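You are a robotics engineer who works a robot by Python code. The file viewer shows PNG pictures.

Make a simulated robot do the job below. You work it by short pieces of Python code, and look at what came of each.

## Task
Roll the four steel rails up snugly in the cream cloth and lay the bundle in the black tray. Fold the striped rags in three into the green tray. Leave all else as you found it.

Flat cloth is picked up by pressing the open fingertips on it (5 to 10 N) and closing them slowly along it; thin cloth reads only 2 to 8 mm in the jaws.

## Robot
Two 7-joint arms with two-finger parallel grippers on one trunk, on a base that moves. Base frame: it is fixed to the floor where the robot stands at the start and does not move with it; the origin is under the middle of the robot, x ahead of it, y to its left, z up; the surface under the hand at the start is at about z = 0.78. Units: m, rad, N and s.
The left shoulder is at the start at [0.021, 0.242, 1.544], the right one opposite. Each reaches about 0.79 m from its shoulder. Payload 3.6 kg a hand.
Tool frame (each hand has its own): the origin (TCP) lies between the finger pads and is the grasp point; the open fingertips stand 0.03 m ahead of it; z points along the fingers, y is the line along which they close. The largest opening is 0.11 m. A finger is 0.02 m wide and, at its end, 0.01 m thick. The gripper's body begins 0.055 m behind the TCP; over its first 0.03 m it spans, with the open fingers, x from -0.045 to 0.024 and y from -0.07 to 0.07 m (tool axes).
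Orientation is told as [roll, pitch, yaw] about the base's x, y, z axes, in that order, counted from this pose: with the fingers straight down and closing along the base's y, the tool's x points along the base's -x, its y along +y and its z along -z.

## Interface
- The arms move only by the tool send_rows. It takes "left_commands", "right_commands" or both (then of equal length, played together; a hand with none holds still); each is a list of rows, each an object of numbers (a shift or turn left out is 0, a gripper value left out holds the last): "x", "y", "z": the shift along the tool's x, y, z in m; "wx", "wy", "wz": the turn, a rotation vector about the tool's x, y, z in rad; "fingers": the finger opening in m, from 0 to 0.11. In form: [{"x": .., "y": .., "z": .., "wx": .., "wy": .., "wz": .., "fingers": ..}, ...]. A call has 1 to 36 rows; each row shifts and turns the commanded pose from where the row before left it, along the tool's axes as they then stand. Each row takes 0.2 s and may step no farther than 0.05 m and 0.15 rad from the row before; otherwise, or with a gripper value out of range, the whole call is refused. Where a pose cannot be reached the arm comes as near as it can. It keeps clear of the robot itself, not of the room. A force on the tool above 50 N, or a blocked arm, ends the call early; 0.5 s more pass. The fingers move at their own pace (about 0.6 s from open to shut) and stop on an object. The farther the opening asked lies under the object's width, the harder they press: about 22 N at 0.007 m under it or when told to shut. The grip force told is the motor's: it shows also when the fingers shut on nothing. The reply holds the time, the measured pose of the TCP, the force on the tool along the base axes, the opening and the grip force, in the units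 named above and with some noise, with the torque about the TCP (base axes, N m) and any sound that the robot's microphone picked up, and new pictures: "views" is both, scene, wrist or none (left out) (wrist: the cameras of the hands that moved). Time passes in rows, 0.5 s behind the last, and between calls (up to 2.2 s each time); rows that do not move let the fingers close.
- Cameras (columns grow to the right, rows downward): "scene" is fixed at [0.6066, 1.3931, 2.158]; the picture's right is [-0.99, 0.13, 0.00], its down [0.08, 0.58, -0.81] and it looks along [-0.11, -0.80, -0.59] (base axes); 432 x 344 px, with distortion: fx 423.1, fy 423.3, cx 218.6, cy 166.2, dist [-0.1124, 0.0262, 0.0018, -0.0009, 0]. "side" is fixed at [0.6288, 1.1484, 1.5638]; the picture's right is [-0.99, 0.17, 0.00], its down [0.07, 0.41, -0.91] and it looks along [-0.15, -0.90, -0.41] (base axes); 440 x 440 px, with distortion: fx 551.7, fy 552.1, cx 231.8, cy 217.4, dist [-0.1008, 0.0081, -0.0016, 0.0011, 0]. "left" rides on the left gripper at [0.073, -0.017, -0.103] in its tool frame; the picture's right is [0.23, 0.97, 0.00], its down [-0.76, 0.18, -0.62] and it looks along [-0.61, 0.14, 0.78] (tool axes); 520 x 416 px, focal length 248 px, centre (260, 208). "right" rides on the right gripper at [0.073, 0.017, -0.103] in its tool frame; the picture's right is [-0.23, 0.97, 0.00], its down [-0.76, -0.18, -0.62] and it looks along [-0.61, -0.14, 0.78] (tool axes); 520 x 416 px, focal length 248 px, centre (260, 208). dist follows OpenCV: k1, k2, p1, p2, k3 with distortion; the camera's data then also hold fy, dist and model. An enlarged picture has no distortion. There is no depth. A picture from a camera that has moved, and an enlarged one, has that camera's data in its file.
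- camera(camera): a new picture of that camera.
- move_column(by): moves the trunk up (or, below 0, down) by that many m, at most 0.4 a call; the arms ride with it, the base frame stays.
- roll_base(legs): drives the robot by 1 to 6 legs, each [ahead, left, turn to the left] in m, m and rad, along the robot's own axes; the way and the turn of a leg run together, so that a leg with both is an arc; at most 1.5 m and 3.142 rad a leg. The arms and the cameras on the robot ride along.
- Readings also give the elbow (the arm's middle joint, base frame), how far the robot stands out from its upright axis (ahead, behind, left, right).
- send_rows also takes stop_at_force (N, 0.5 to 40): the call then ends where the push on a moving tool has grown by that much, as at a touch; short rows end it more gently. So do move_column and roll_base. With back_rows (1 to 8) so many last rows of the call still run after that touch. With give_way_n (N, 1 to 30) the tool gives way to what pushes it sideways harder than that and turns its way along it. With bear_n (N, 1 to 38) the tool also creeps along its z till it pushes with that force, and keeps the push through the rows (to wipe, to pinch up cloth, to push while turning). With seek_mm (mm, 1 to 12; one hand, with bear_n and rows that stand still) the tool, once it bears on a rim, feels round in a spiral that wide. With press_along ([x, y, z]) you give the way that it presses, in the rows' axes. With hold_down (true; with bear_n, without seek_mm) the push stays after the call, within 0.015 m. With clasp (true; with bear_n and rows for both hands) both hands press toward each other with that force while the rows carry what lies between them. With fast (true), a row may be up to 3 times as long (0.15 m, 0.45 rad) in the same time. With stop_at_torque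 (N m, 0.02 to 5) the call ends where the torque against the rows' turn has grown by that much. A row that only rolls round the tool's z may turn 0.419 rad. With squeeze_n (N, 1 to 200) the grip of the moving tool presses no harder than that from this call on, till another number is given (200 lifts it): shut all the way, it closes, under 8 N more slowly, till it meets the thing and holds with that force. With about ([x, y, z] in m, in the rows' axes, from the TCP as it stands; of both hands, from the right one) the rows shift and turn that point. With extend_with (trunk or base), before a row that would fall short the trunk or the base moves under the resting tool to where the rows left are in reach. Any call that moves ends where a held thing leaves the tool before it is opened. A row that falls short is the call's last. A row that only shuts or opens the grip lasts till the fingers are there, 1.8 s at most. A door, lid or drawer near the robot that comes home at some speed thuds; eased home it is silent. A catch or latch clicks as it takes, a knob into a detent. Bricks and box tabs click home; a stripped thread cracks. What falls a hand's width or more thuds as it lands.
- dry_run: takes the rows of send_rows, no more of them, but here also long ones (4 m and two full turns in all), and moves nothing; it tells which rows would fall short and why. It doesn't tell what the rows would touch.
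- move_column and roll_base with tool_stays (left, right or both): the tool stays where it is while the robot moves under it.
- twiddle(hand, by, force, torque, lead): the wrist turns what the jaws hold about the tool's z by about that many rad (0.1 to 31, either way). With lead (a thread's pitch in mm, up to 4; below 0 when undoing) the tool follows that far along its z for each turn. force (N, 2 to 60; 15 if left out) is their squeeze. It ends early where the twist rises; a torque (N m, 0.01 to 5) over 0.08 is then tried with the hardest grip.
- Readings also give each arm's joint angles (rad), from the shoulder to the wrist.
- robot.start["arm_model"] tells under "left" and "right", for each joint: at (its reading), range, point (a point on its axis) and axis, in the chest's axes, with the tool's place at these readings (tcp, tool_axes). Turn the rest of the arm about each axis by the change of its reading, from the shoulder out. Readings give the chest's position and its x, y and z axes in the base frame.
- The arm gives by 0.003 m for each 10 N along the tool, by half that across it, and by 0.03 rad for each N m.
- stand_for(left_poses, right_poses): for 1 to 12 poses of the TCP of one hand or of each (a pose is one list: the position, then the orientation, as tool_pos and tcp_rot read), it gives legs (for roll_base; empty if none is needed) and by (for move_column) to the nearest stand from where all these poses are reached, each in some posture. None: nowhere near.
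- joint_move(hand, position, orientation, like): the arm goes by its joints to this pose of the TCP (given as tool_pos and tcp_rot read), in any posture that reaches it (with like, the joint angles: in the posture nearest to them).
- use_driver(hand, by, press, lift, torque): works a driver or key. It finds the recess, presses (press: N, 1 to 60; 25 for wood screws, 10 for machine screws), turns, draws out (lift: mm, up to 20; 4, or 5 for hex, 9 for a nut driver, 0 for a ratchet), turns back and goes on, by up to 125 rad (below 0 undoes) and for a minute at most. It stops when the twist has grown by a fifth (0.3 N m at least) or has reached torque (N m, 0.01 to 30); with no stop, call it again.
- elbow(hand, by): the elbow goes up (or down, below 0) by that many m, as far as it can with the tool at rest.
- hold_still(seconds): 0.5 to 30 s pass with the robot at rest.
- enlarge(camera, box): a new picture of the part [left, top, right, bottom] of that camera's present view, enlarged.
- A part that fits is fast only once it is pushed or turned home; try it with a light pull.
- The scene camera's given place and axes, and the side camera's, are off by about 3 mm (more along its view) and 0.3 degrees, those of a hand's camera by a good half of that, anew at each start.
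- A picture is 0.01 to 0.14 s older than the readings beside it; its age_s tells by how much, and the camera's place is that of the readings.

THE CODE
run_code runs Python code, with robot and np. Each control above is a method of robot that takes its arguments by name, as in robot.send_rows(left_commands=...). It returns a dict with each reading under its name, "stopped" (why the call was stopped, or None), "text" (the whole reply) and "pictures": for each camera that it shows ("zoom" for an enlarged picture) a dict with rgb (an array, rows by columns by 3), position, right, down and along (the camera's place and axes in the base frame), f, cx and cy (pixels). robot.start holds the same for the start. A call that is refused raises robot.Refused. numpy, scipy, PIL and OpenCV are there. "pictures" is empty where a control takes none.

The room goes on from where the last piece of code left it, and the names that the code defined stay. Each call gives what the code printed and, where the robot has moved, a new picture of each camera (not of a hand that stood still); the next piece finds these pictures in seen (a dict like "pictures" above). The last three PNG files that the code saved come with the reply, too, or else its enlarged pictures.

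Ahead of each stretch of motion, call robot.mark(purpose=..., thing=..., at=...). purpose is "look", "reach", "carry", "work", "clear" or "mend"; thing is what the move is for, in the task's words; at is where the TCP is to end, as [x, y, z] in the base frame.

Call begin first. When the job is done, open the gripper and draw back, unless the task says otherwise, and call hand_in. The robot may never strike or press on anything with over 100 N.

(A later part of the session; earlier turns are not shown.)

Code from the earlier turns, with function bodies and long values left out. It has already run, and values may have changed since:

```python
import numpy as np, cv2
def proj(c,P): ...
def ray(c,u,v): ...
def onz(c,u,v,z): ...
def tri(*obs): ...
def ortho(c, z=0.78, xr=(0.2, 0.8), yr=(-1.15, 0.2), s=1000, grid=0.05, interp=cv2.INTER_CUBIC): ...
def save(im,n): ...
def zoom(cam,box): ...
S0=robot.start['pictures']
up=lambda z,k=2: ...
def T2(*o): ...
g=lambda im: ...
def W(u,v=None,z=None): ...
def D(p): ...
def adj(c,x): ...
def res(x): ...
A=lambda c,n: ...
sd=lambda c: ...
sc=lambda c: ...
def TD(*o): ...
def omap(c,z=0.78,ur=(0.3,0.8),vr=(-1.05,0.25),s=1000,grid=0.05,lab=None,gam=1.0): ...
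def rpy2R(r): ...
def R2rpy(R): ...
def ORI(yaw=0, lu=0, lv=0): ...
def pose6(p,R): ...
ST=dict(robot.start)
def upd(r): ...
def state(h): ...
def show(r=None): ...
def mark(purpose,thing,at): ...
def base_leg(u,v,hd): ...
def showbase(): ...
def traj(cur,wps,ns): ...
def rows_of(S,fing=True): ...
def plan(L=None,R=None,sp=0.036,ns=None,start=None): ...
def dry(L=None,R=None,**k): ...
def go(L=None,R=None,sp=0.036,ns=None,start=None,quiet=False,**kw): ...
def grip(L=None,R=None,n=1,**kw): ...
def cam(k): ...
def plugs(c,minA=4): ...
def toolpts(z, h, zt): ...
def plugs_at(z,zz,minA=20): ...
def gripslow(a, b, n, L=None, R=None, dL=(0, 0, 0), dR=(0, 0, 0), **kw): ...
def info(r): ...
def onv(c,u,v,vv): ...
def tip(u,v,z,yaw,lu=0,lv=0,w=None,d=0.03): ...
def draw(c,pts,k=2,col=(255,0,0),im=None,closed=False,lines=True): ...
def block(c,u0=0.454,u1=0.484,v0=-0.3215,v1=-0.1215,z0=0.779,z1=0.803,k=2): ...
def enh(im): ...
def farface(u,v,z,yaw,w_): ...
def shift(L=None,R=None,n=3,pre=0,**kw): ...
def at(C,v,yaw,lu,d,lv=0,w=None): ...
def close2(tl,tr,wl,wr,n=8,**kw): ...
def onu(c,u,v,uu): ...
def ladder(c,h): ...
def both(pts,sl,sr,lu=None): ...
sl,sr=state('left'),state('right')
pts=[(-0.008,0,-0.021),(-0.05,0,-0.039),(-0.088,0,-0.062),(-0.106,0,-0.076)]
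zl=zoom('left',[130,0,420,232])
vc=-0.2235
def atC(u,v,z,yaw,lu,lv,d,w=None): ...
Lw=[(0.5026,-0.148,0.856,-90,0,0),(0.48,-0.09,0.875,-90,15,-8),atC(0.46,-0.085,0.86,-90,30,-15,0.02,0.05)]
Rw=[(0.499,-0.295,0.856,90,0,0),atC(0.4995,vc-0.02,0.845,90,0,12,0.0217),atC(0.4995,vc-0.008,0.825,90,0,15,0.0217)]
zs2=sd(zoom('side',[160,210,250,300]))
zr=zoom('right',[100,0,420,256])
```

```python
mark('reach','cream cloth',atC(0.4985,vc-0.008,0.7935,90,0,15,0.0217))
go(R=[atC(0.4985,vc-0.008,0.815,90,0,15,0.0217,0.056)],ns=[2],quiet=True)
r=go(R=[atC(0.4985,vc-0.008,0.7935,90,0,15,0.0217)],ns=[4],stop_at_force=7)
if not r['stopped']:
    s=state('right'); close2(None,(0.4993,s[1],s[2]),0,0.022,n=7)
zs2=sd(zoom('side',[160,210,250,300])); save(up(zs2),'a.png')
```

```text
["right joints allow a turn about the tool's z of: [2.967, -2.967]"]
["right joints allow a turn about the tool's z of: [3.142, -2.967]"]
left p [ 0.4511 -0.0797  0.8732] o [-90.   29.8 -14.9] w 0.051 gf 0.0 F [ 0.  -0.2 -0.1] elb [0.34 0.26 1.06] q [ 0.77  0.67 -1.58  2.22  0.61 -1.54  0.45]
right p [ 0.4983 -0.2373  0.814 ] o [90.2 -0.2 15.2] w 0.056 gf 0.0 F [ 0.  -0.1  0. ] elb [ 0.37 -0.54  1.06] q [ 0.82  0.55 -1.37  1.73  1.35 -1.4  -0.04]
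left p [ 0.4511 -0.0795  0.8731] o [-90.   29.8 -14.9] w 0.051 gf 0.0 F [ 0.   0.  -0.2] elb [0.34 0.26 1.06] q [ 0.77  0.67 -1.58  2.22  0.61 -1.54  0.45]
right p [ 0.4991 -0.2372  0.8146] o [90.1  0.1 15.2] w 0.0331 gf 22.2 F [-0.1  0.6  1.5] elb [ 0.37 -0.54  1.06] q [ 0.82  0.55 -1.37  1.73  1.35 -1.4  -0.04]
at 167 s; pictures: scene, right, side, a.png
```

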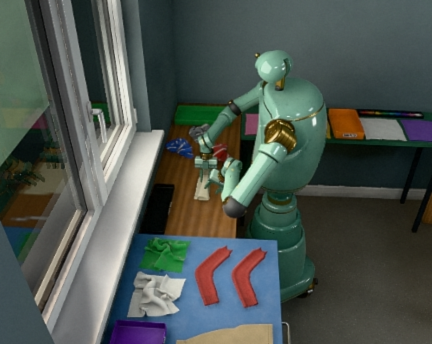

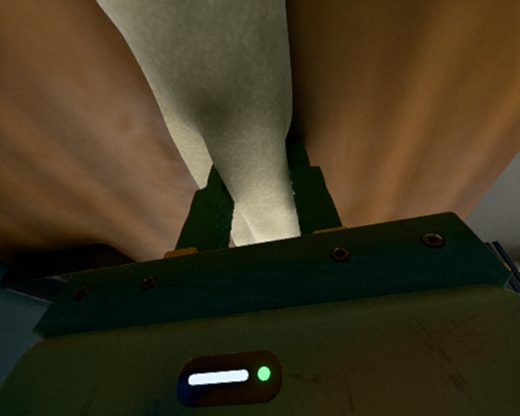

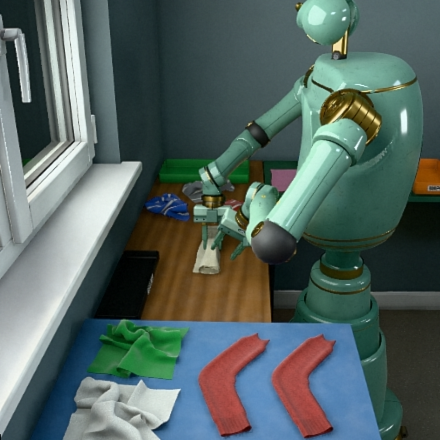

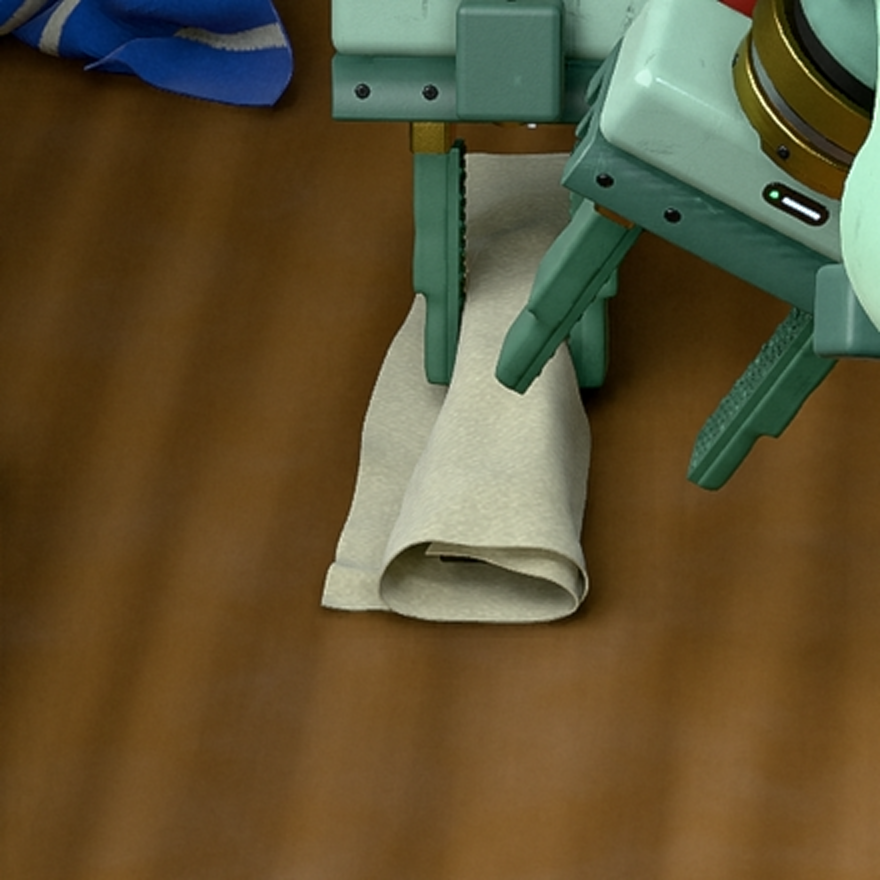

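```python
mark('work','cream cloth',atC(0.51,vc-0.008,0.823,90,-45,15,0.0217))
vr_=vc-0.008
r=go(R=[atC(0.501,vr_,0.806,90,-12,15,0.0217)],ns=[4]); print(D(ST['right_ft_torque']))
zs2=sd(zoom('side',[160,210,250,300])); save(up(zs2),'a.png')
```

```text
["right joints allow a turn about the tool's z of: [3.142, -2.793]"]
left p [ 0.4513 -0.0797  0.8733] o [-90.   29.8 -14.9] w 0.051 gf 0.0 F [-0.2 -0.  -0.3] elb [0.34 0.26 1.06] q [ 0.77  0.67 -1.58  2.22  0.61 -1.54  0.45]
right p [ 0.506  -0.2366  0.8239] o [ 90.1 -12.   14.8] w 0.0331 gf 21.4 F [-0.4  0.1 -7.6] elb [ 0.39 -0.52  1.07] q [ 0.9   0.49 -1.36  1.57  1.67 -1.52 -0.1 ]
[-0.0623 -0.0945 -0.02  ]
at 169 s; pictures: scene, right, side, a.png
```

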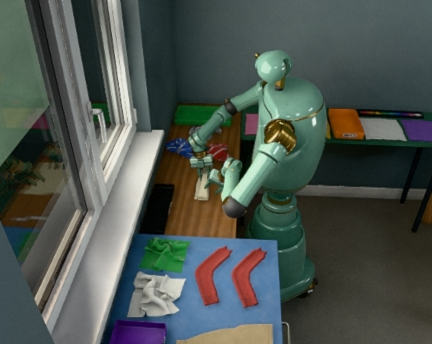

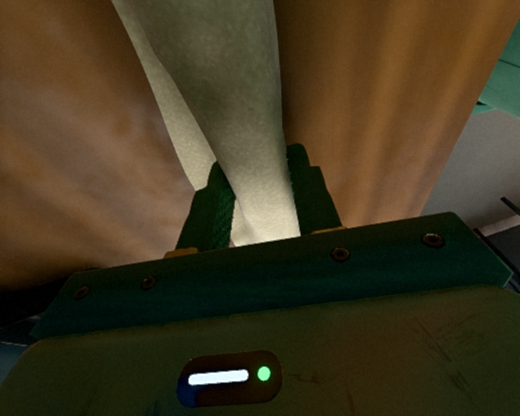

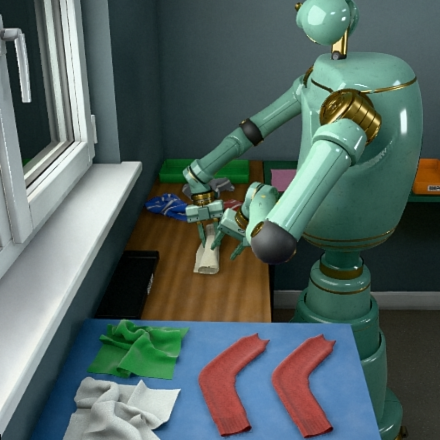

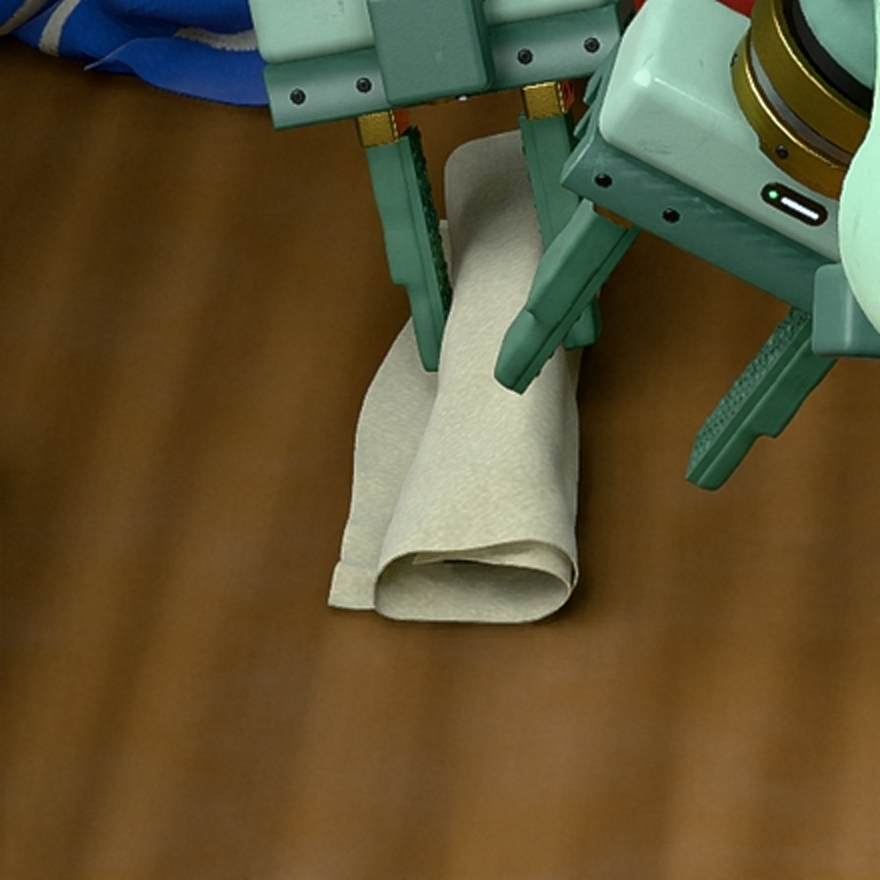

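```python
zl=zoom('left',[190,70,350,270]); save(up(zl),'a.png')
zs3=sd(zoom('side',[180,240,235,295])); save(g(up(zs3)),'b.png')
zc=sc(zoom('scene',[175,155,230,210])); save(up(zc),'c.png')
r=upd(robot.hold_still(seconds=0.5)); print(D(ST['right_wrist_force']),D(ST['right_ft_torque']))
```

```text
[ 0.7636  0.2588 -8.1   ] [-0.0349 -0.0786 -0.03  ]
at 171 s; pictures: scene, side, a.png, b.png, c.png
```

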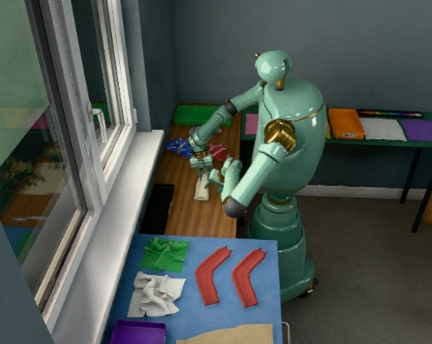

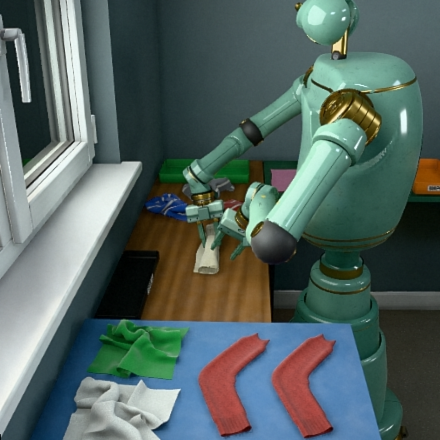

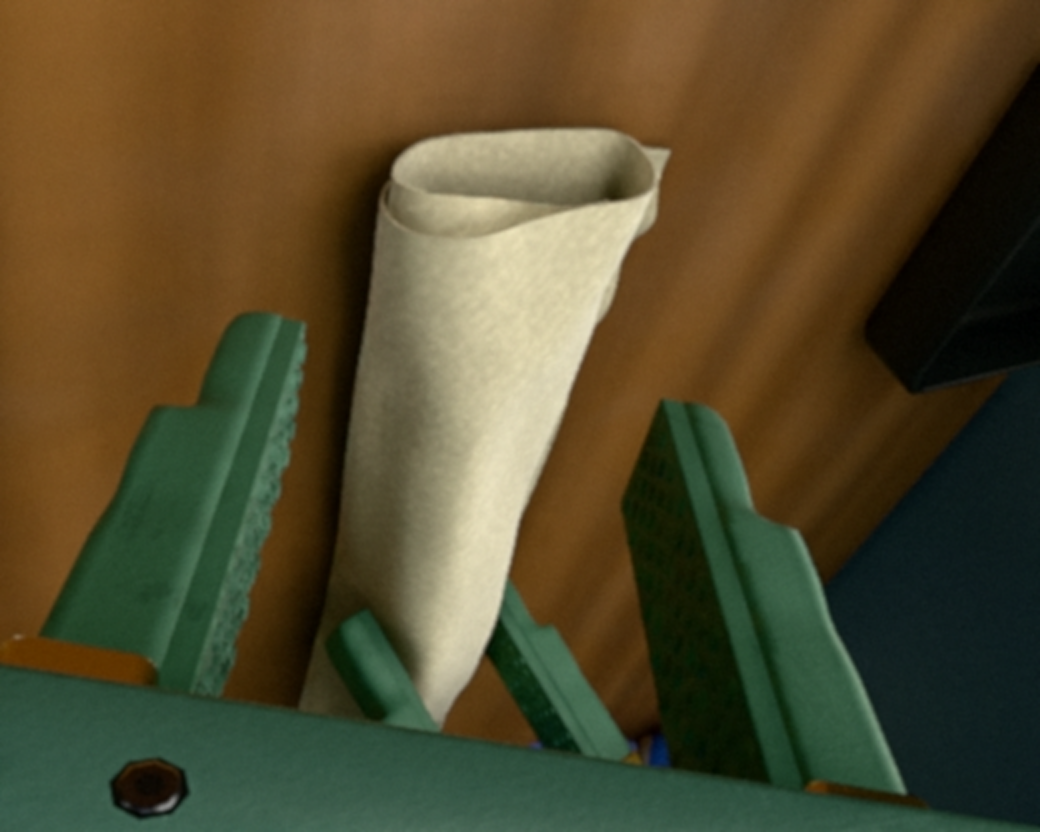

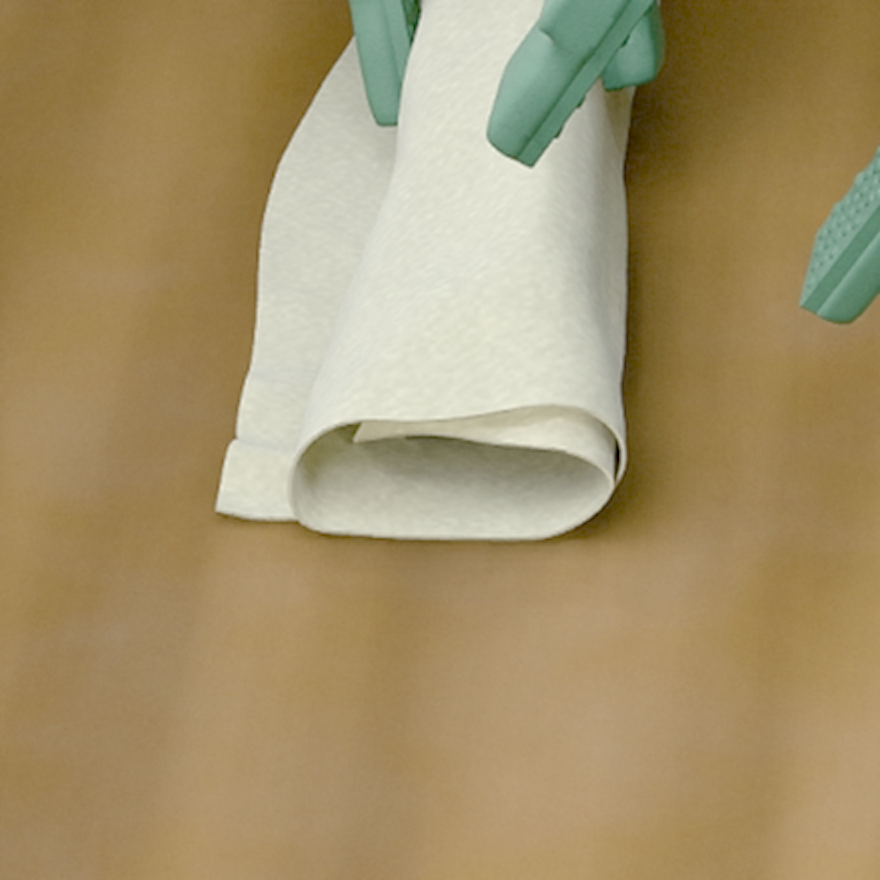

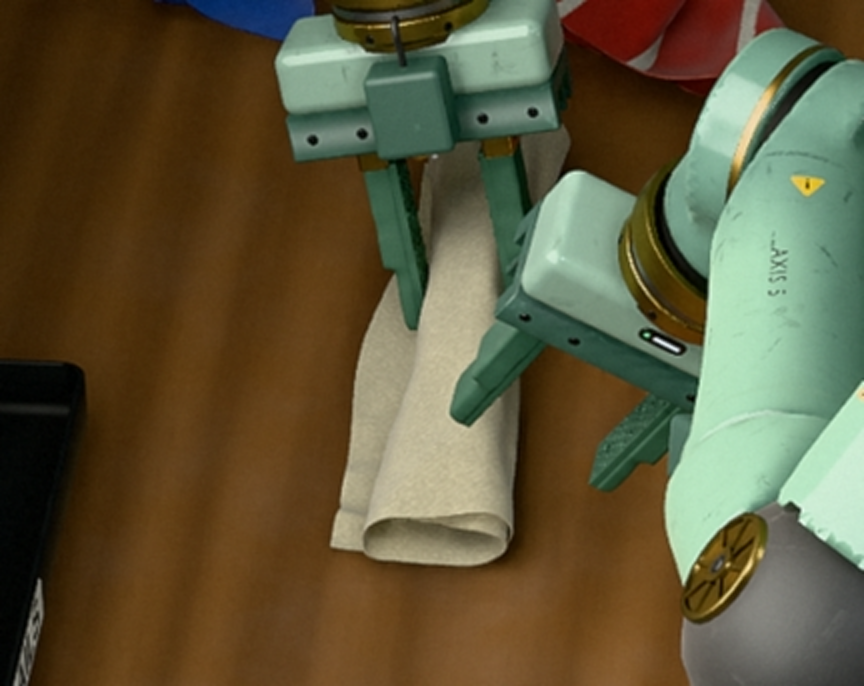

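```python
mark('mend','cream cloth',atC(0.4993,vr_,0.7937,90,0,15,0.0217))
r=go(R=[atC(0.4993,vr_,0.7937,90,0,15,0.0217)],ns=[5]); 
grip(R=0.058)
def nearface(u,v,z,yaw,w_=0.08): return (u+w_/2,v,z,yaw,0,0,w_)
mark('reach','cream cloth',nearface(0.467,-0.2945,0.8135,90))
Lw=[atC(0.46,-0.085,0.86,-90,28,-14,0.02,0.055),(0.49,-0.13,0.868,-90,8,-3,0.075),nearface(0.470,-0.1525,0.845,-90)]
Rw=[atC(0.4993,vr_-0.004,0.832,90,0,14,0.0217,0.058),(0.504,-0.282,0.862,90,0,3,0.075),nearface(0.467,-0.2945,0.845,90)]
dry(L=Lw,R=Rw,ns=[3,4,3])
go(L=Lw,R=Rw,ns=[3,4,3])
zs2=sd(zoom('side',[160,210,250,300])); save(up(zs2),'a.png')
zl=zoom('left',[110,0,440,264]); zr=zoom('right',[80,0,410,264]); save(np.hstack([block(zl,0.4875,0.518,z0=0.781,z1=0.805,k=1),g(block(zr,0.484,0.5145,z0=0.781,z1=0.805,k=1))]),'b.png')
```

```text
["right joints allow a turn about the tool's z of: [3.142, -2.967]"]
left p [ 0.4507 -0.0793  0.8733] o [-90.   29.8 -14.9] w 0.051 gf 0.1 F [-0.1 -0.2 -0.2] elb [0.34 0.26 1.06] q [ 0.77  0.67 -1.58  2.22  0.61 -1.53  0.45]
right p [ 0.4992 -0.2363  0.8183] o [90.  -0.1 15.3] w 0.0331 gf 21.0 F [-0.3  0.5  3.5] elb [ 0.37 -0.54  1.06] q [ 0.83  0.55 -1.37  1.73  1.36 -1.41 -0.04]
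grip 0.051 0.0 0.058 0.1 None
10 rows: every row is in reach
["left joints allow a turn about the tool's z of: [3.316, -2.618]", "right joints allow a turn about the tool's z of: [2.793, -3.142]"]
left p [ 0.5098 -0.1527  0.8454] o [-90.   -0.4   0.1] w 0.0789 gf 0.0 F [ 0.3 -0.1  0.1] elb [0.42 0.12 1.07] q [ 0.98  0.2  -1.46  1.54  1.49 -1.84  0.33]
right p [ 0.5068 -0.2948  0.8452] o [89.8 -0.1 -0.3] w 0.0789 gf 0.2 F [-0.1  0.2  0.1] elb [ 0.39 -0.55  1.09] q [ 0.98  0.6  -1.46  1.81  1.49 -1.72  0.18]
at 176 s; pictures: scene, right, left, side, a.png, b.png
```

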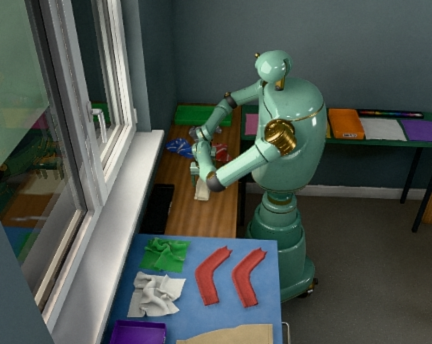

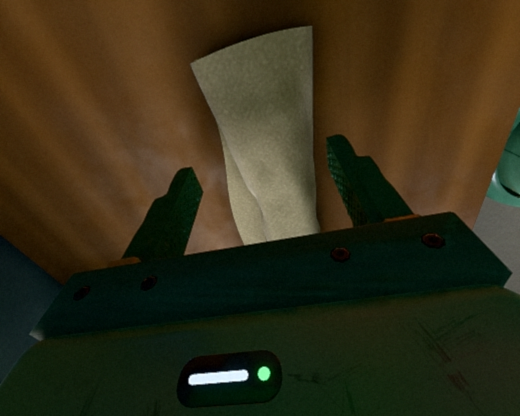

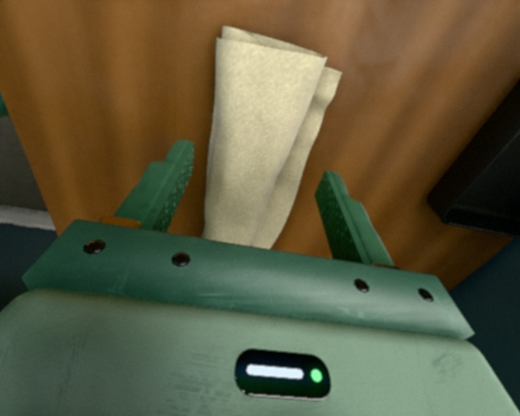

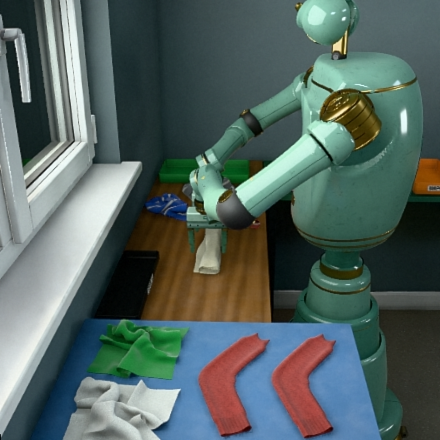

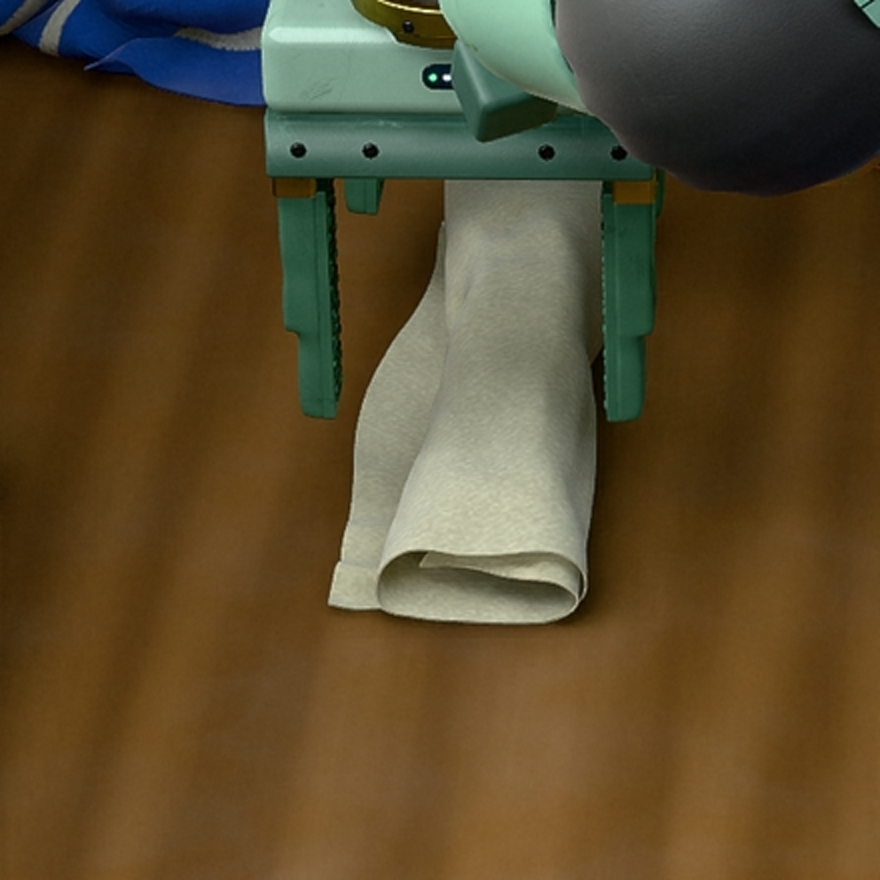

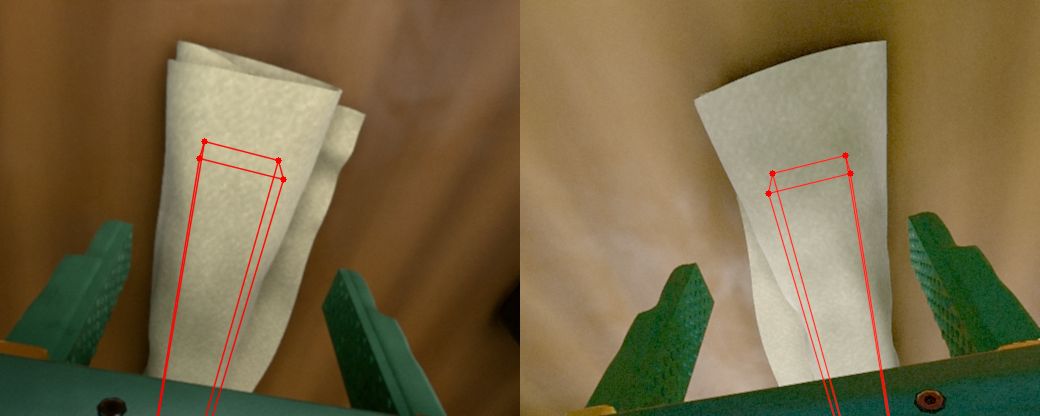

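```python
mark('work','cream cloth',nearface(0.503,-0.2945,0.838,90))
r=go(L=[nearface(0.469,-0.1525,0.813,-90)],R=[nearface(0.4655,-0.2945,0.8135,90)],ns=[4],stop_at_force=7,quiet=True)
if not r['stopped']:
    r=go(L=[nearface(0.4865,-0.1525,0.8135,-90),nearface(0.5055,-0.1525,0.8195,-90)],R=[nearface(0.483,-0.2945,0.814,90),nearface(0.502,-0.2945,0.820,90)],ns=[3,5])
    zs2=sd(zoom('side',[160,210,250,300])); save(up(zs2),'a.png')
    r=go(L=[nearface(0.508,-0.1525,0.838,-90)],R=[nearface(0.5045,-0.2945,0.8385,90)],ns=[5])
zs2=sd(zoom('side',[160,210,250,300])); save(up(zs2),'b.png')
zl=zoom('left',[110,0,440,264]); zr=zoom('right',[80,0,410,264]); save(np.hstack([block(zl,0.5075,0.538,z0=0.781,z1=0.805,k=1),g(block(zr,0.504,0.5345,z0=0.781,z1=0.805,k=1))]),'c.png')
```

```text
["left joints allow a turn about the tool's z of: [3.142, -2.793]", "right joints allow a turn about the tool's z of: [2.967, -3.142]"]
["left joints allow a turn about the tool's z of: [3.142, -3.142]", "right joints allow a turn about the tool's z of: [2.967, -2.967]"]
left p [ 0.5448 -0.1517  0.8189] o [-90.   -0.    0.2] w 0.0792 gf 0.6 F [-1.6  0.2 -1. ] elb [0.42 0.1  1.07] q [ 0.96  0.14 -1.43  1.32  1.43 -1.73  0.14]
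right p [ 0.5415 -0.2946  0.8201] o [90.3  0.3  0.3] w 0.0789 gf 0.3 F [-1.1 -0.1 -0.1] elb [ 0.39 -0.53  1.08] q [ 0.96  0.54 -1.44  1.61  1.45 -1.63  0.01]
["left joints allow a turn about the tool's z of: [3.142, -2.793]", "right joints allow a turn about the tool's z of: [2.967, -2.967]"]
left p [ 0.5481 -0.1521  0.838 ] o [-90.    0.   -0.3] w 0.0792 gf 0.6 F [-1.   0.2 -0.1] elb [0.42 0.11 1.07] q [ 0.99  0.16 -1.42  1.37  1.47 -1.77  0.17]
right p [ 0.545  -0.2951  0.838 ] o [89.9 -0.2 -0.2] w 0.0789 gf 0.6 F [-0.5 -0.   0.1] elb [ 0.4  -0.54  1.09] q [ 1.    0.54 -1.44  1.64  1.5  -1.68  0.05]
at 183 s; pictures: scene, right, left, side, a.png, b.png, c.png
```

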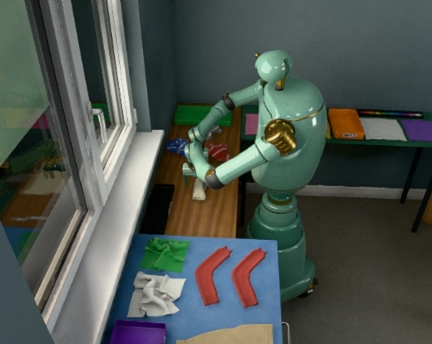

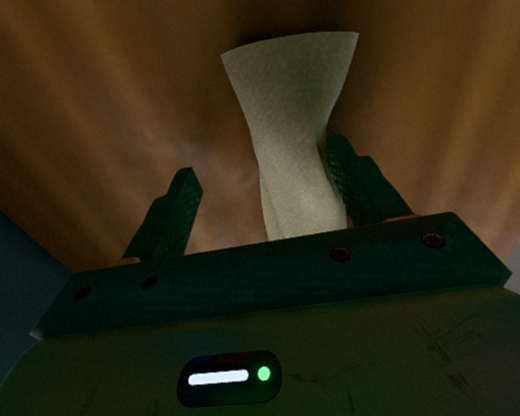

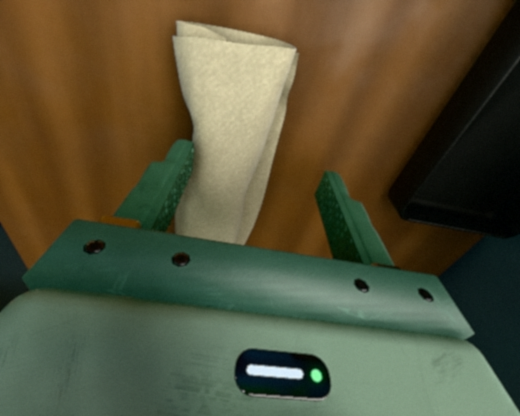

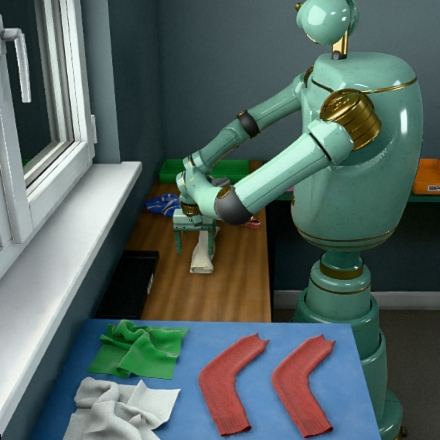

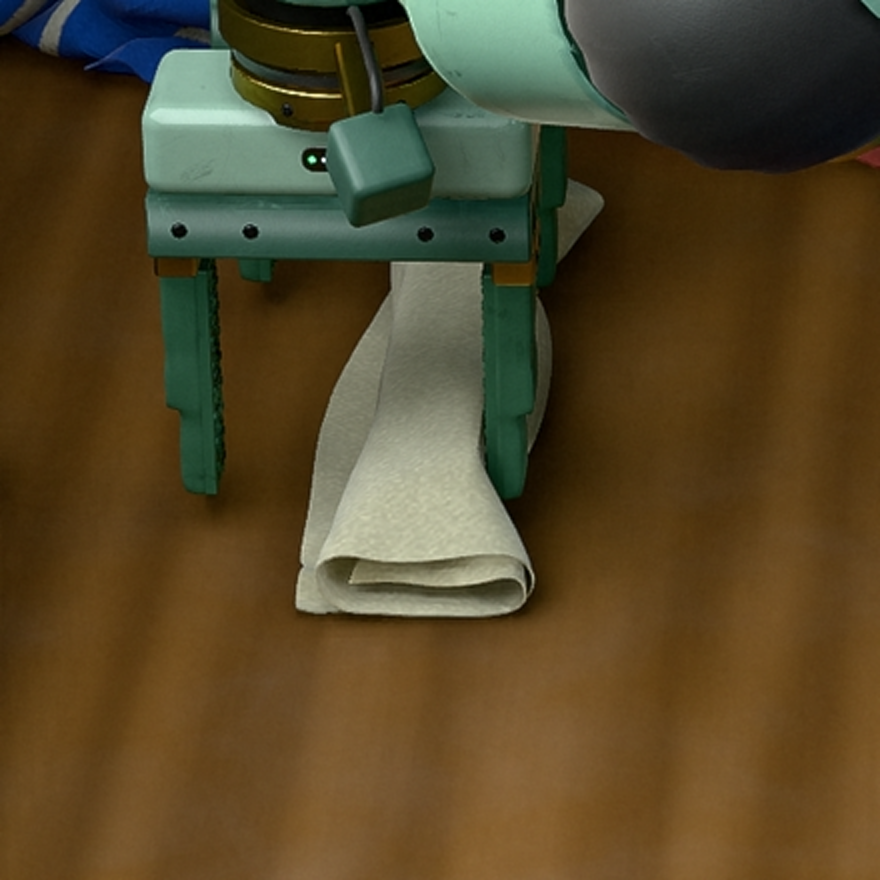

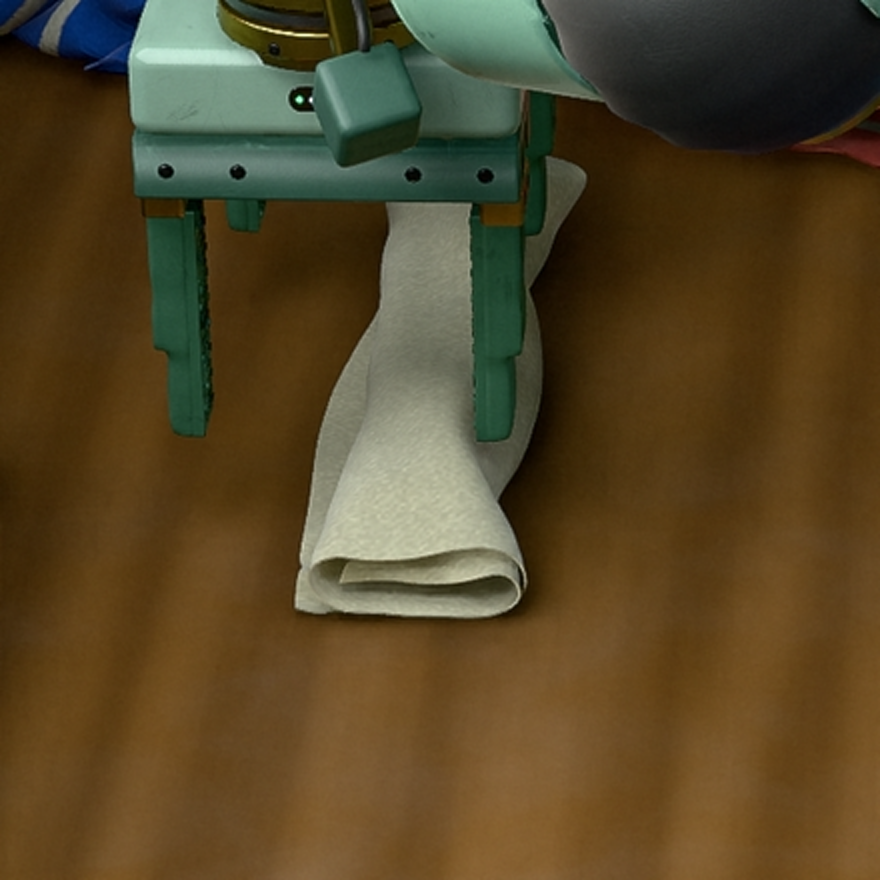

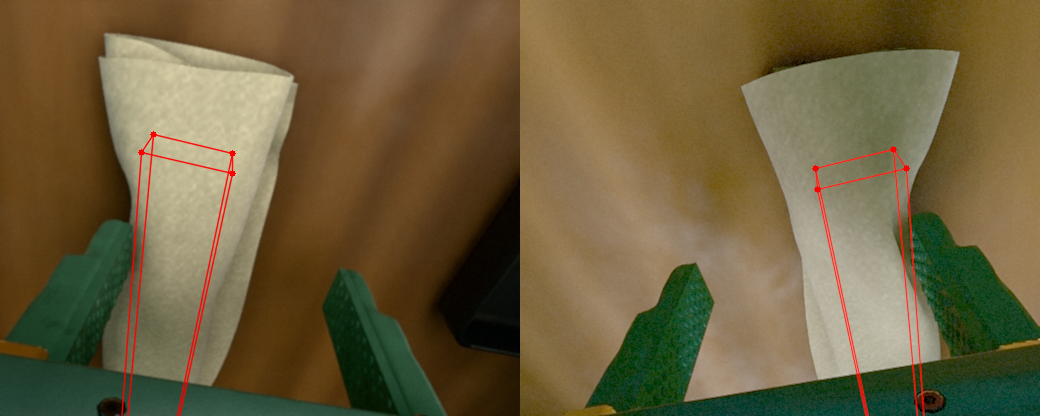

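```python
cL=S0['left']
print('blue leg foot',D(onz(cL,318,37,0.0)),'desk leg foot',D(onz(cL,282,77,0.0)))
for lu in(17,22):
    L=[pose6(atC(0.703,0.0705,z,-90,lu,0,0.02)[:3],ORI(-90,lu)) for z in(0.796,0.85)]
    Rr=[pose6(atC(0.703,-0.0715,z,90,lu,0,0.02)[:3],ORI(90,lu)) for z in(0.796,0.85)]
    print(lu,robot.stand_for(left_poses=L,right_poses=Rr)['text'])
showbase()
zf=zoom('scene',[230,200,400,335]); save(g(up(zf)),'a.png')
```

```text
blue leg foot [0.1903 0.23   0.    ] desk leg foot [0.3679 0.1696 0.    ]
17 legs: [[0.0, 0.075, 0.0]]
by: -0.2
22 legs: []
by: -0.3
base [ 0.122 -0.16 ] hd -0.0 chest [ 0.153 -0.157  1.264] [[0.976, -0.199, -0.087], [0.2, 0.98, 0.0], [0.085, -0.018, 0.996]] [0.48, 0.33, 0.33, 0.45] [-0.378, 0.385]
at 183 s; pictures: scene, side, a.png
```

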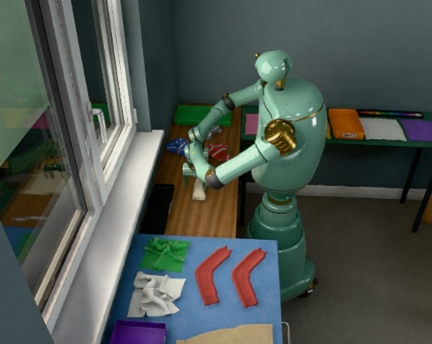

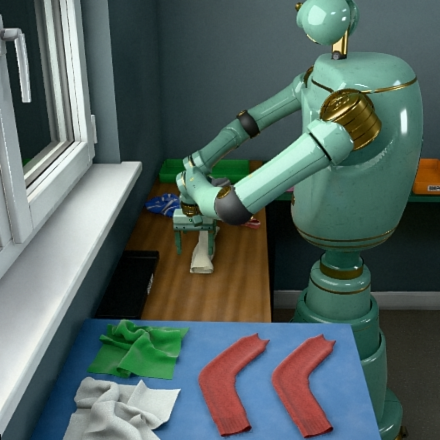

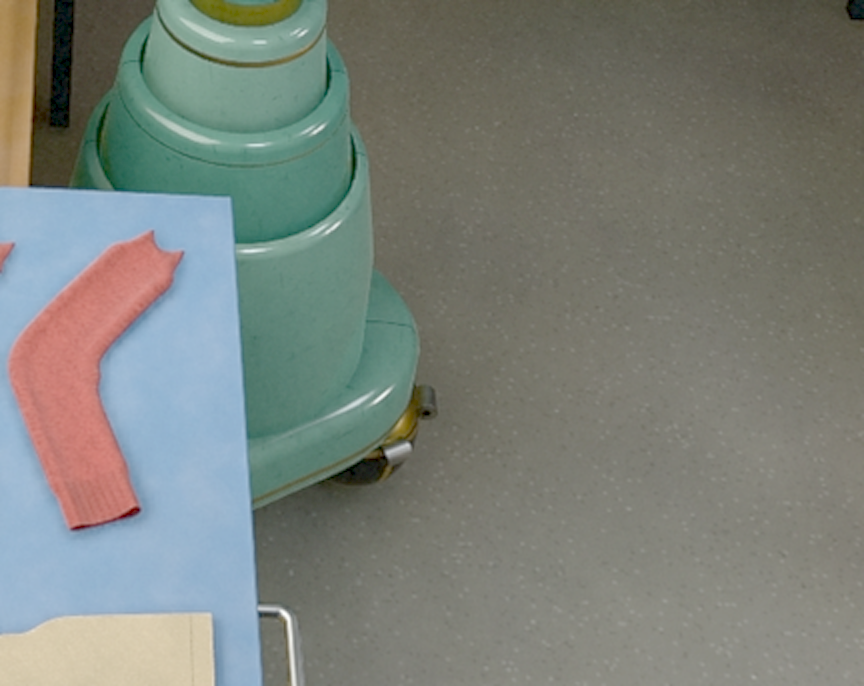

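```python
mark('reach','cream cloth',(0.52,-0.2945,0.8135))
go(L=[(0.535,-0.152,0.843,-90,0,0,0.078),(0.5245,-0.152,0.838,-90,0,0,0.078)],R=[(0.531,-0.2945,0.843,90,0,0,0.078),(0.521,-0.2945,0.838,90,0,0,0.078)],ns=[2,2],quiet=True)
r=go(L=[(0.5245,-0.152,0.8125,-90,0,0)],R=[(0.521,-0.2945,0.813,90,0,0)],ns=[4],stop_at_force=7,quiet=True)
if not r['stopped']:
    close2((0.5238,-0.152,0.8125),(0.5202,-0.2945,0.813),0.024,0.024,n=10)
zs2=sd(zoom('side',[160,210,250,300])); save(up(zs2),'a.png')
zl=zoom('left',[110,0,440,264]); zr=zoom('right',[80,0,410,264]); save(np.hstack([zl['rgb'],g(zr['rgb'])]),'b.png')
```

```text
["left joints allow a turn about the tool's z of: [3.142, -2.793]", "right joints allow a turn about the tool's z of: [2.793, -3.142]"]
["left joints allow a turn about the tool's z of: [3.142, -3.142]", "right joints allow a turn about the tool's z of: [2.967, -2.967]"]
left p [ 0.5234 -0.1516  0.8131] o [-89.9  -0.2  -0.1] w 0.0331 gf 21.7 F [-1.1  0.6  0. ] elb [0.41 0.11 1.06] q [ 0.94  0.17 -1.45  1.4   1.4  -1.73  0.2 ]
right p [ 0.5207 -0.2945  0.8131] o [90.2  0.  -0.2] w 0.0331 gf 21.6 F [ 0.7  0.5 -0.1] elb [ 0.39 -0.54  1.08] q [ 0.93  0.56 -1.46  1.67  1.42 -1.63  0.07]
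at 189 s; pictures: scene, right, left, side, a.png, b.png
```

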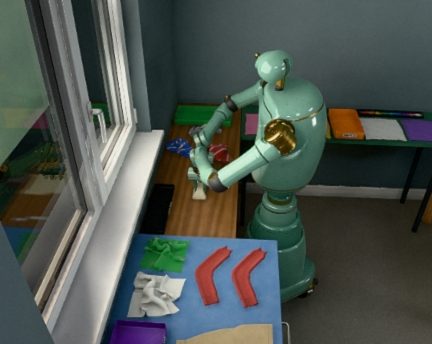

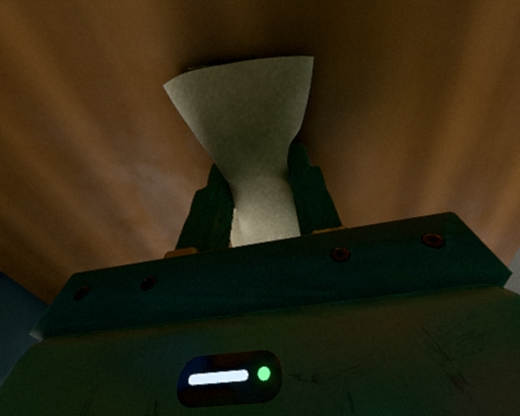

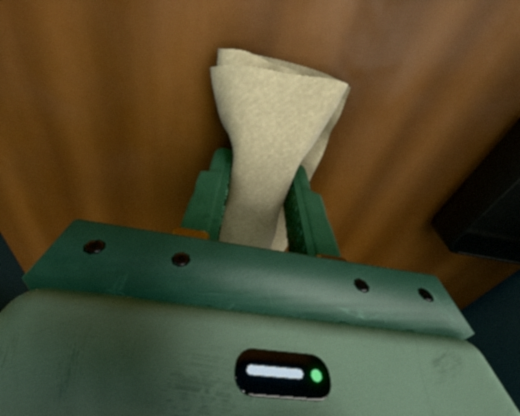

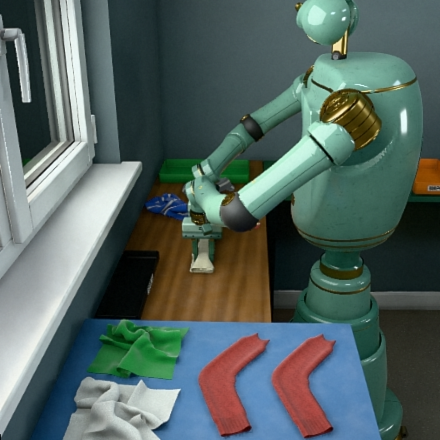

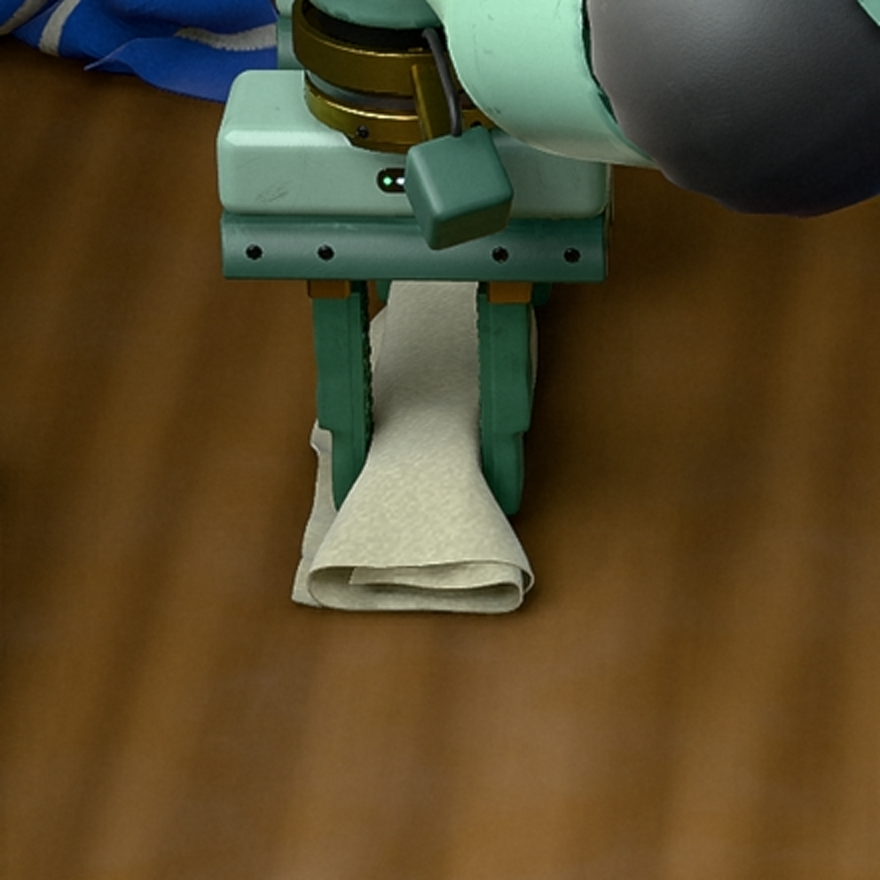

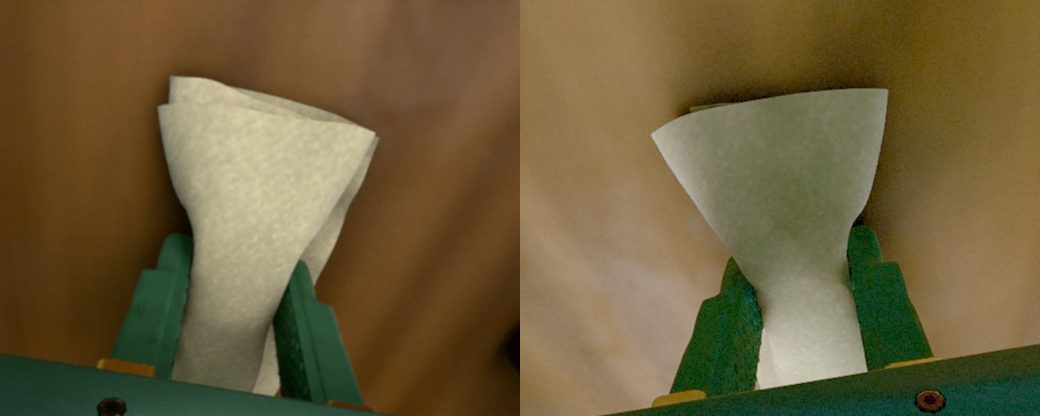

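```python
sl,sr=state('left'),state('right')
mark('carry','bundle',(0.55,-0.2,0.885))
r=go(**both([(0,0,0.02),(0.012,0,0.072)],sl,sr),ns=[3,4])
zs2=sd(zoom('side',[150,200,250,300])); save(up(zs2),'a.png')
wt=-(ST['left_wrist_force'][2]+ST['right_wrist_force'][2]); print('weight',wt)
if wt>8.5:
    r=upd(robot.roll_base(legs=[base_leg(0.137,-0.07,0)])); info(r); showbase(); show(r)
    sl,sr=state('left'),state('right')
    def bundle(pts,sl,sr,v0):
        # pts: (u, v, z of the block's middle, lean); right-hand frame
        du=sl[0]-sr[0]; dz=sl[2]-sr[2]; hv=(sl[1]-sr[1])/2
        return dict(L=[atC(u+du,v+hv,z+dz,-90,l,0,0.0205) for u,v,z,l in pts],R=[atC(u,v-hv,z,90,l,0,0.0205) for u,v,z,l in pts])
    pts=[(0.61,-0.05,0.868,8),(0.685,0.0,0.868,17),(0.708,0.0,0.85,18),(0.703,0.0,0.797,17)]
    dry(**bundle(pts,sl,sr,0))
```

```text
["left joints allow a turn about the tool's z of: [3.316, -2.618]", "right joints allow a turn about the tool's z of: [2.793, -3.142]"]
left p [ 0.5358 -0.1517  0.8853] o [-89.9   0.2   0.3] w 0.0331 gf 22.0 F [-0.2 -0.1 -5.4] elb [0.43 0.12 1.09] q [ 1.07  0.2  -1.42  1.54  1.6  -1.91  0.35]
right p [ 0.5332 -0.294   0.8852] o [90.2 -0.1 -0.2] w 0.0331 gf 21.0 F [-0.2  0.2 -5.8] elb [ 0.4  -0.55  1.11] q [ 1.08  0.6  -1.44  1.8   1.62 -1.79  0.18]
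weight 11.2
base [ 0.133 -0.067] hd 0.0 chest [ 0.168 -0.068  1.265] [[0.976, -0.199, -0.088], [0.2, 0.98, 0.001], [0.086, -0.019, 0.996]] [0.47, 0.32, 0.33, 0.46] [-0.378, 0.385]
left p [ 0.5501 -0.062   0.8854] o [-89.9   0.2   0.3] w 0.0331 gf 21.4 F [ 0.4  0.2 -5.4] elb [0.45 0.21 1.09] q [ 1.07  0.2  -1.42  1.54  1.6  -1.91  0.35]
right p [ 0.5474 -0.2045  0.8848] o [90.2 -0.1 -0.2] w 0.0331 gf 21.5 F [-0.6 -0.6 -5.6] elb [ 0.42 -0.46  1.12] q [ 1.08  0.6  -1.44  1.8   1.62 -1.79  0.18]
9 rows: every row is in reach
at 195 s; pictures: scene, right, left, side, a.png
```

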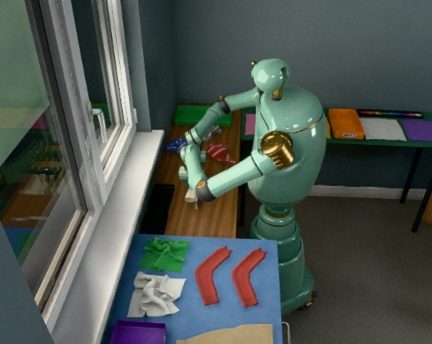

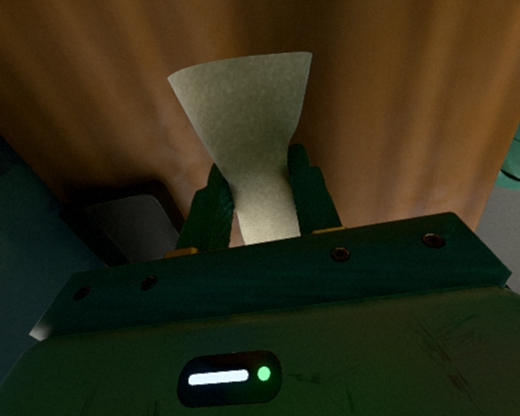

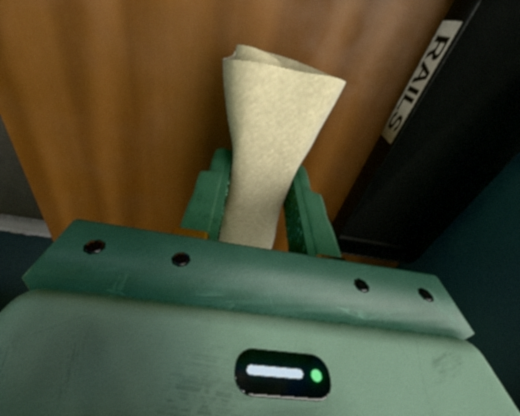

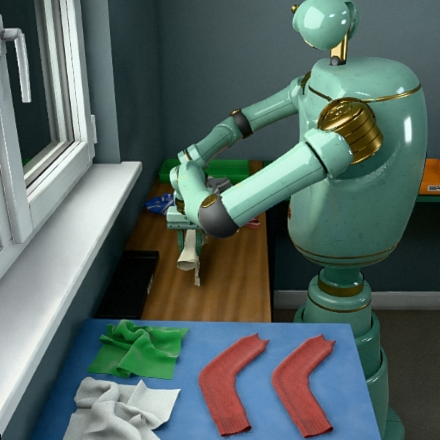

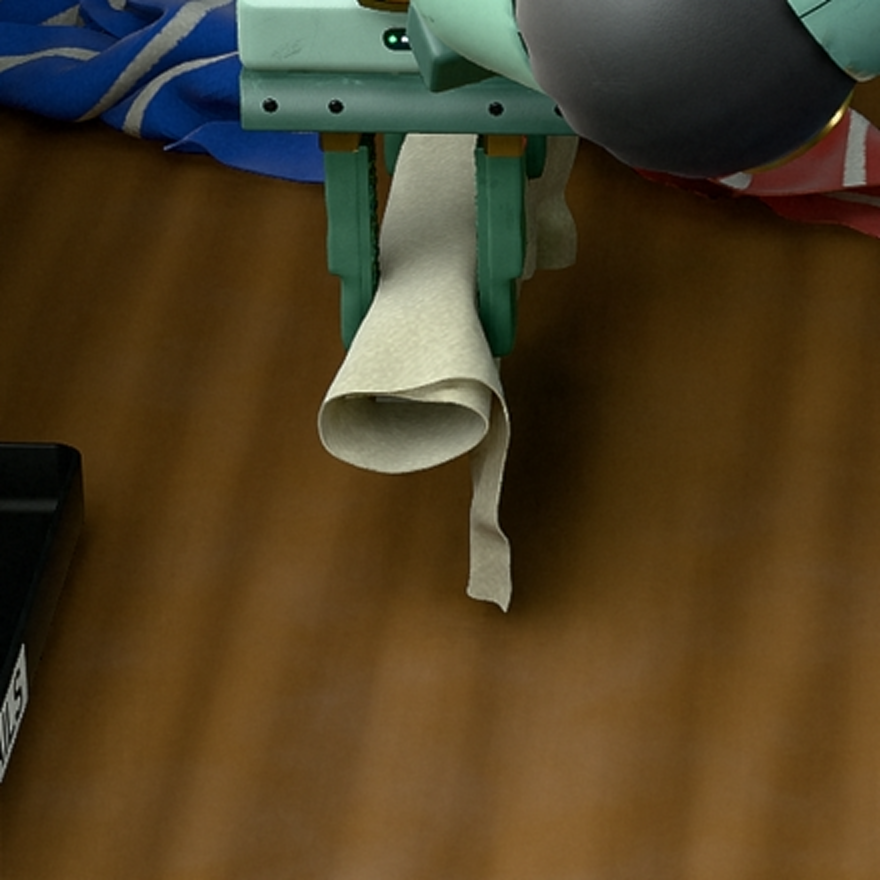

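```python
for uc,vcc,tl in((0.47,-0.133,62),(0.45,-0.10,62),(0.43,-0.07,65),(0.41,-0.07,70)):
    pts=[(0.56,(vcc-0.133)/2,0.845,0),(0.51,vcc,0.825,-25),(uc+0.005,vcc,0.815,-50),(uc,vcc,0.809,-tl)]
    print(uc,vcc,tl); dry(**bundle(pts,sl,sr,0))
```

```text
0.47 -0.133 62
11 rows: left hand would fall short: row 10, 11 (row 10: the arm is stretched; short by 0.004 m and 0.087 rad; the last pose is in reach with the trunk moved by -0.15 m; with extend_with the robot looks for a place from which the rows are in reach)
0.45 -0.1 62
11 rows: every row is in reach
0.43 -0.07 65
13 rows: every row is in reach
0.41 -0.07 70
14 rows: every row is in reach
at 196 s; pictures: scene, side
```

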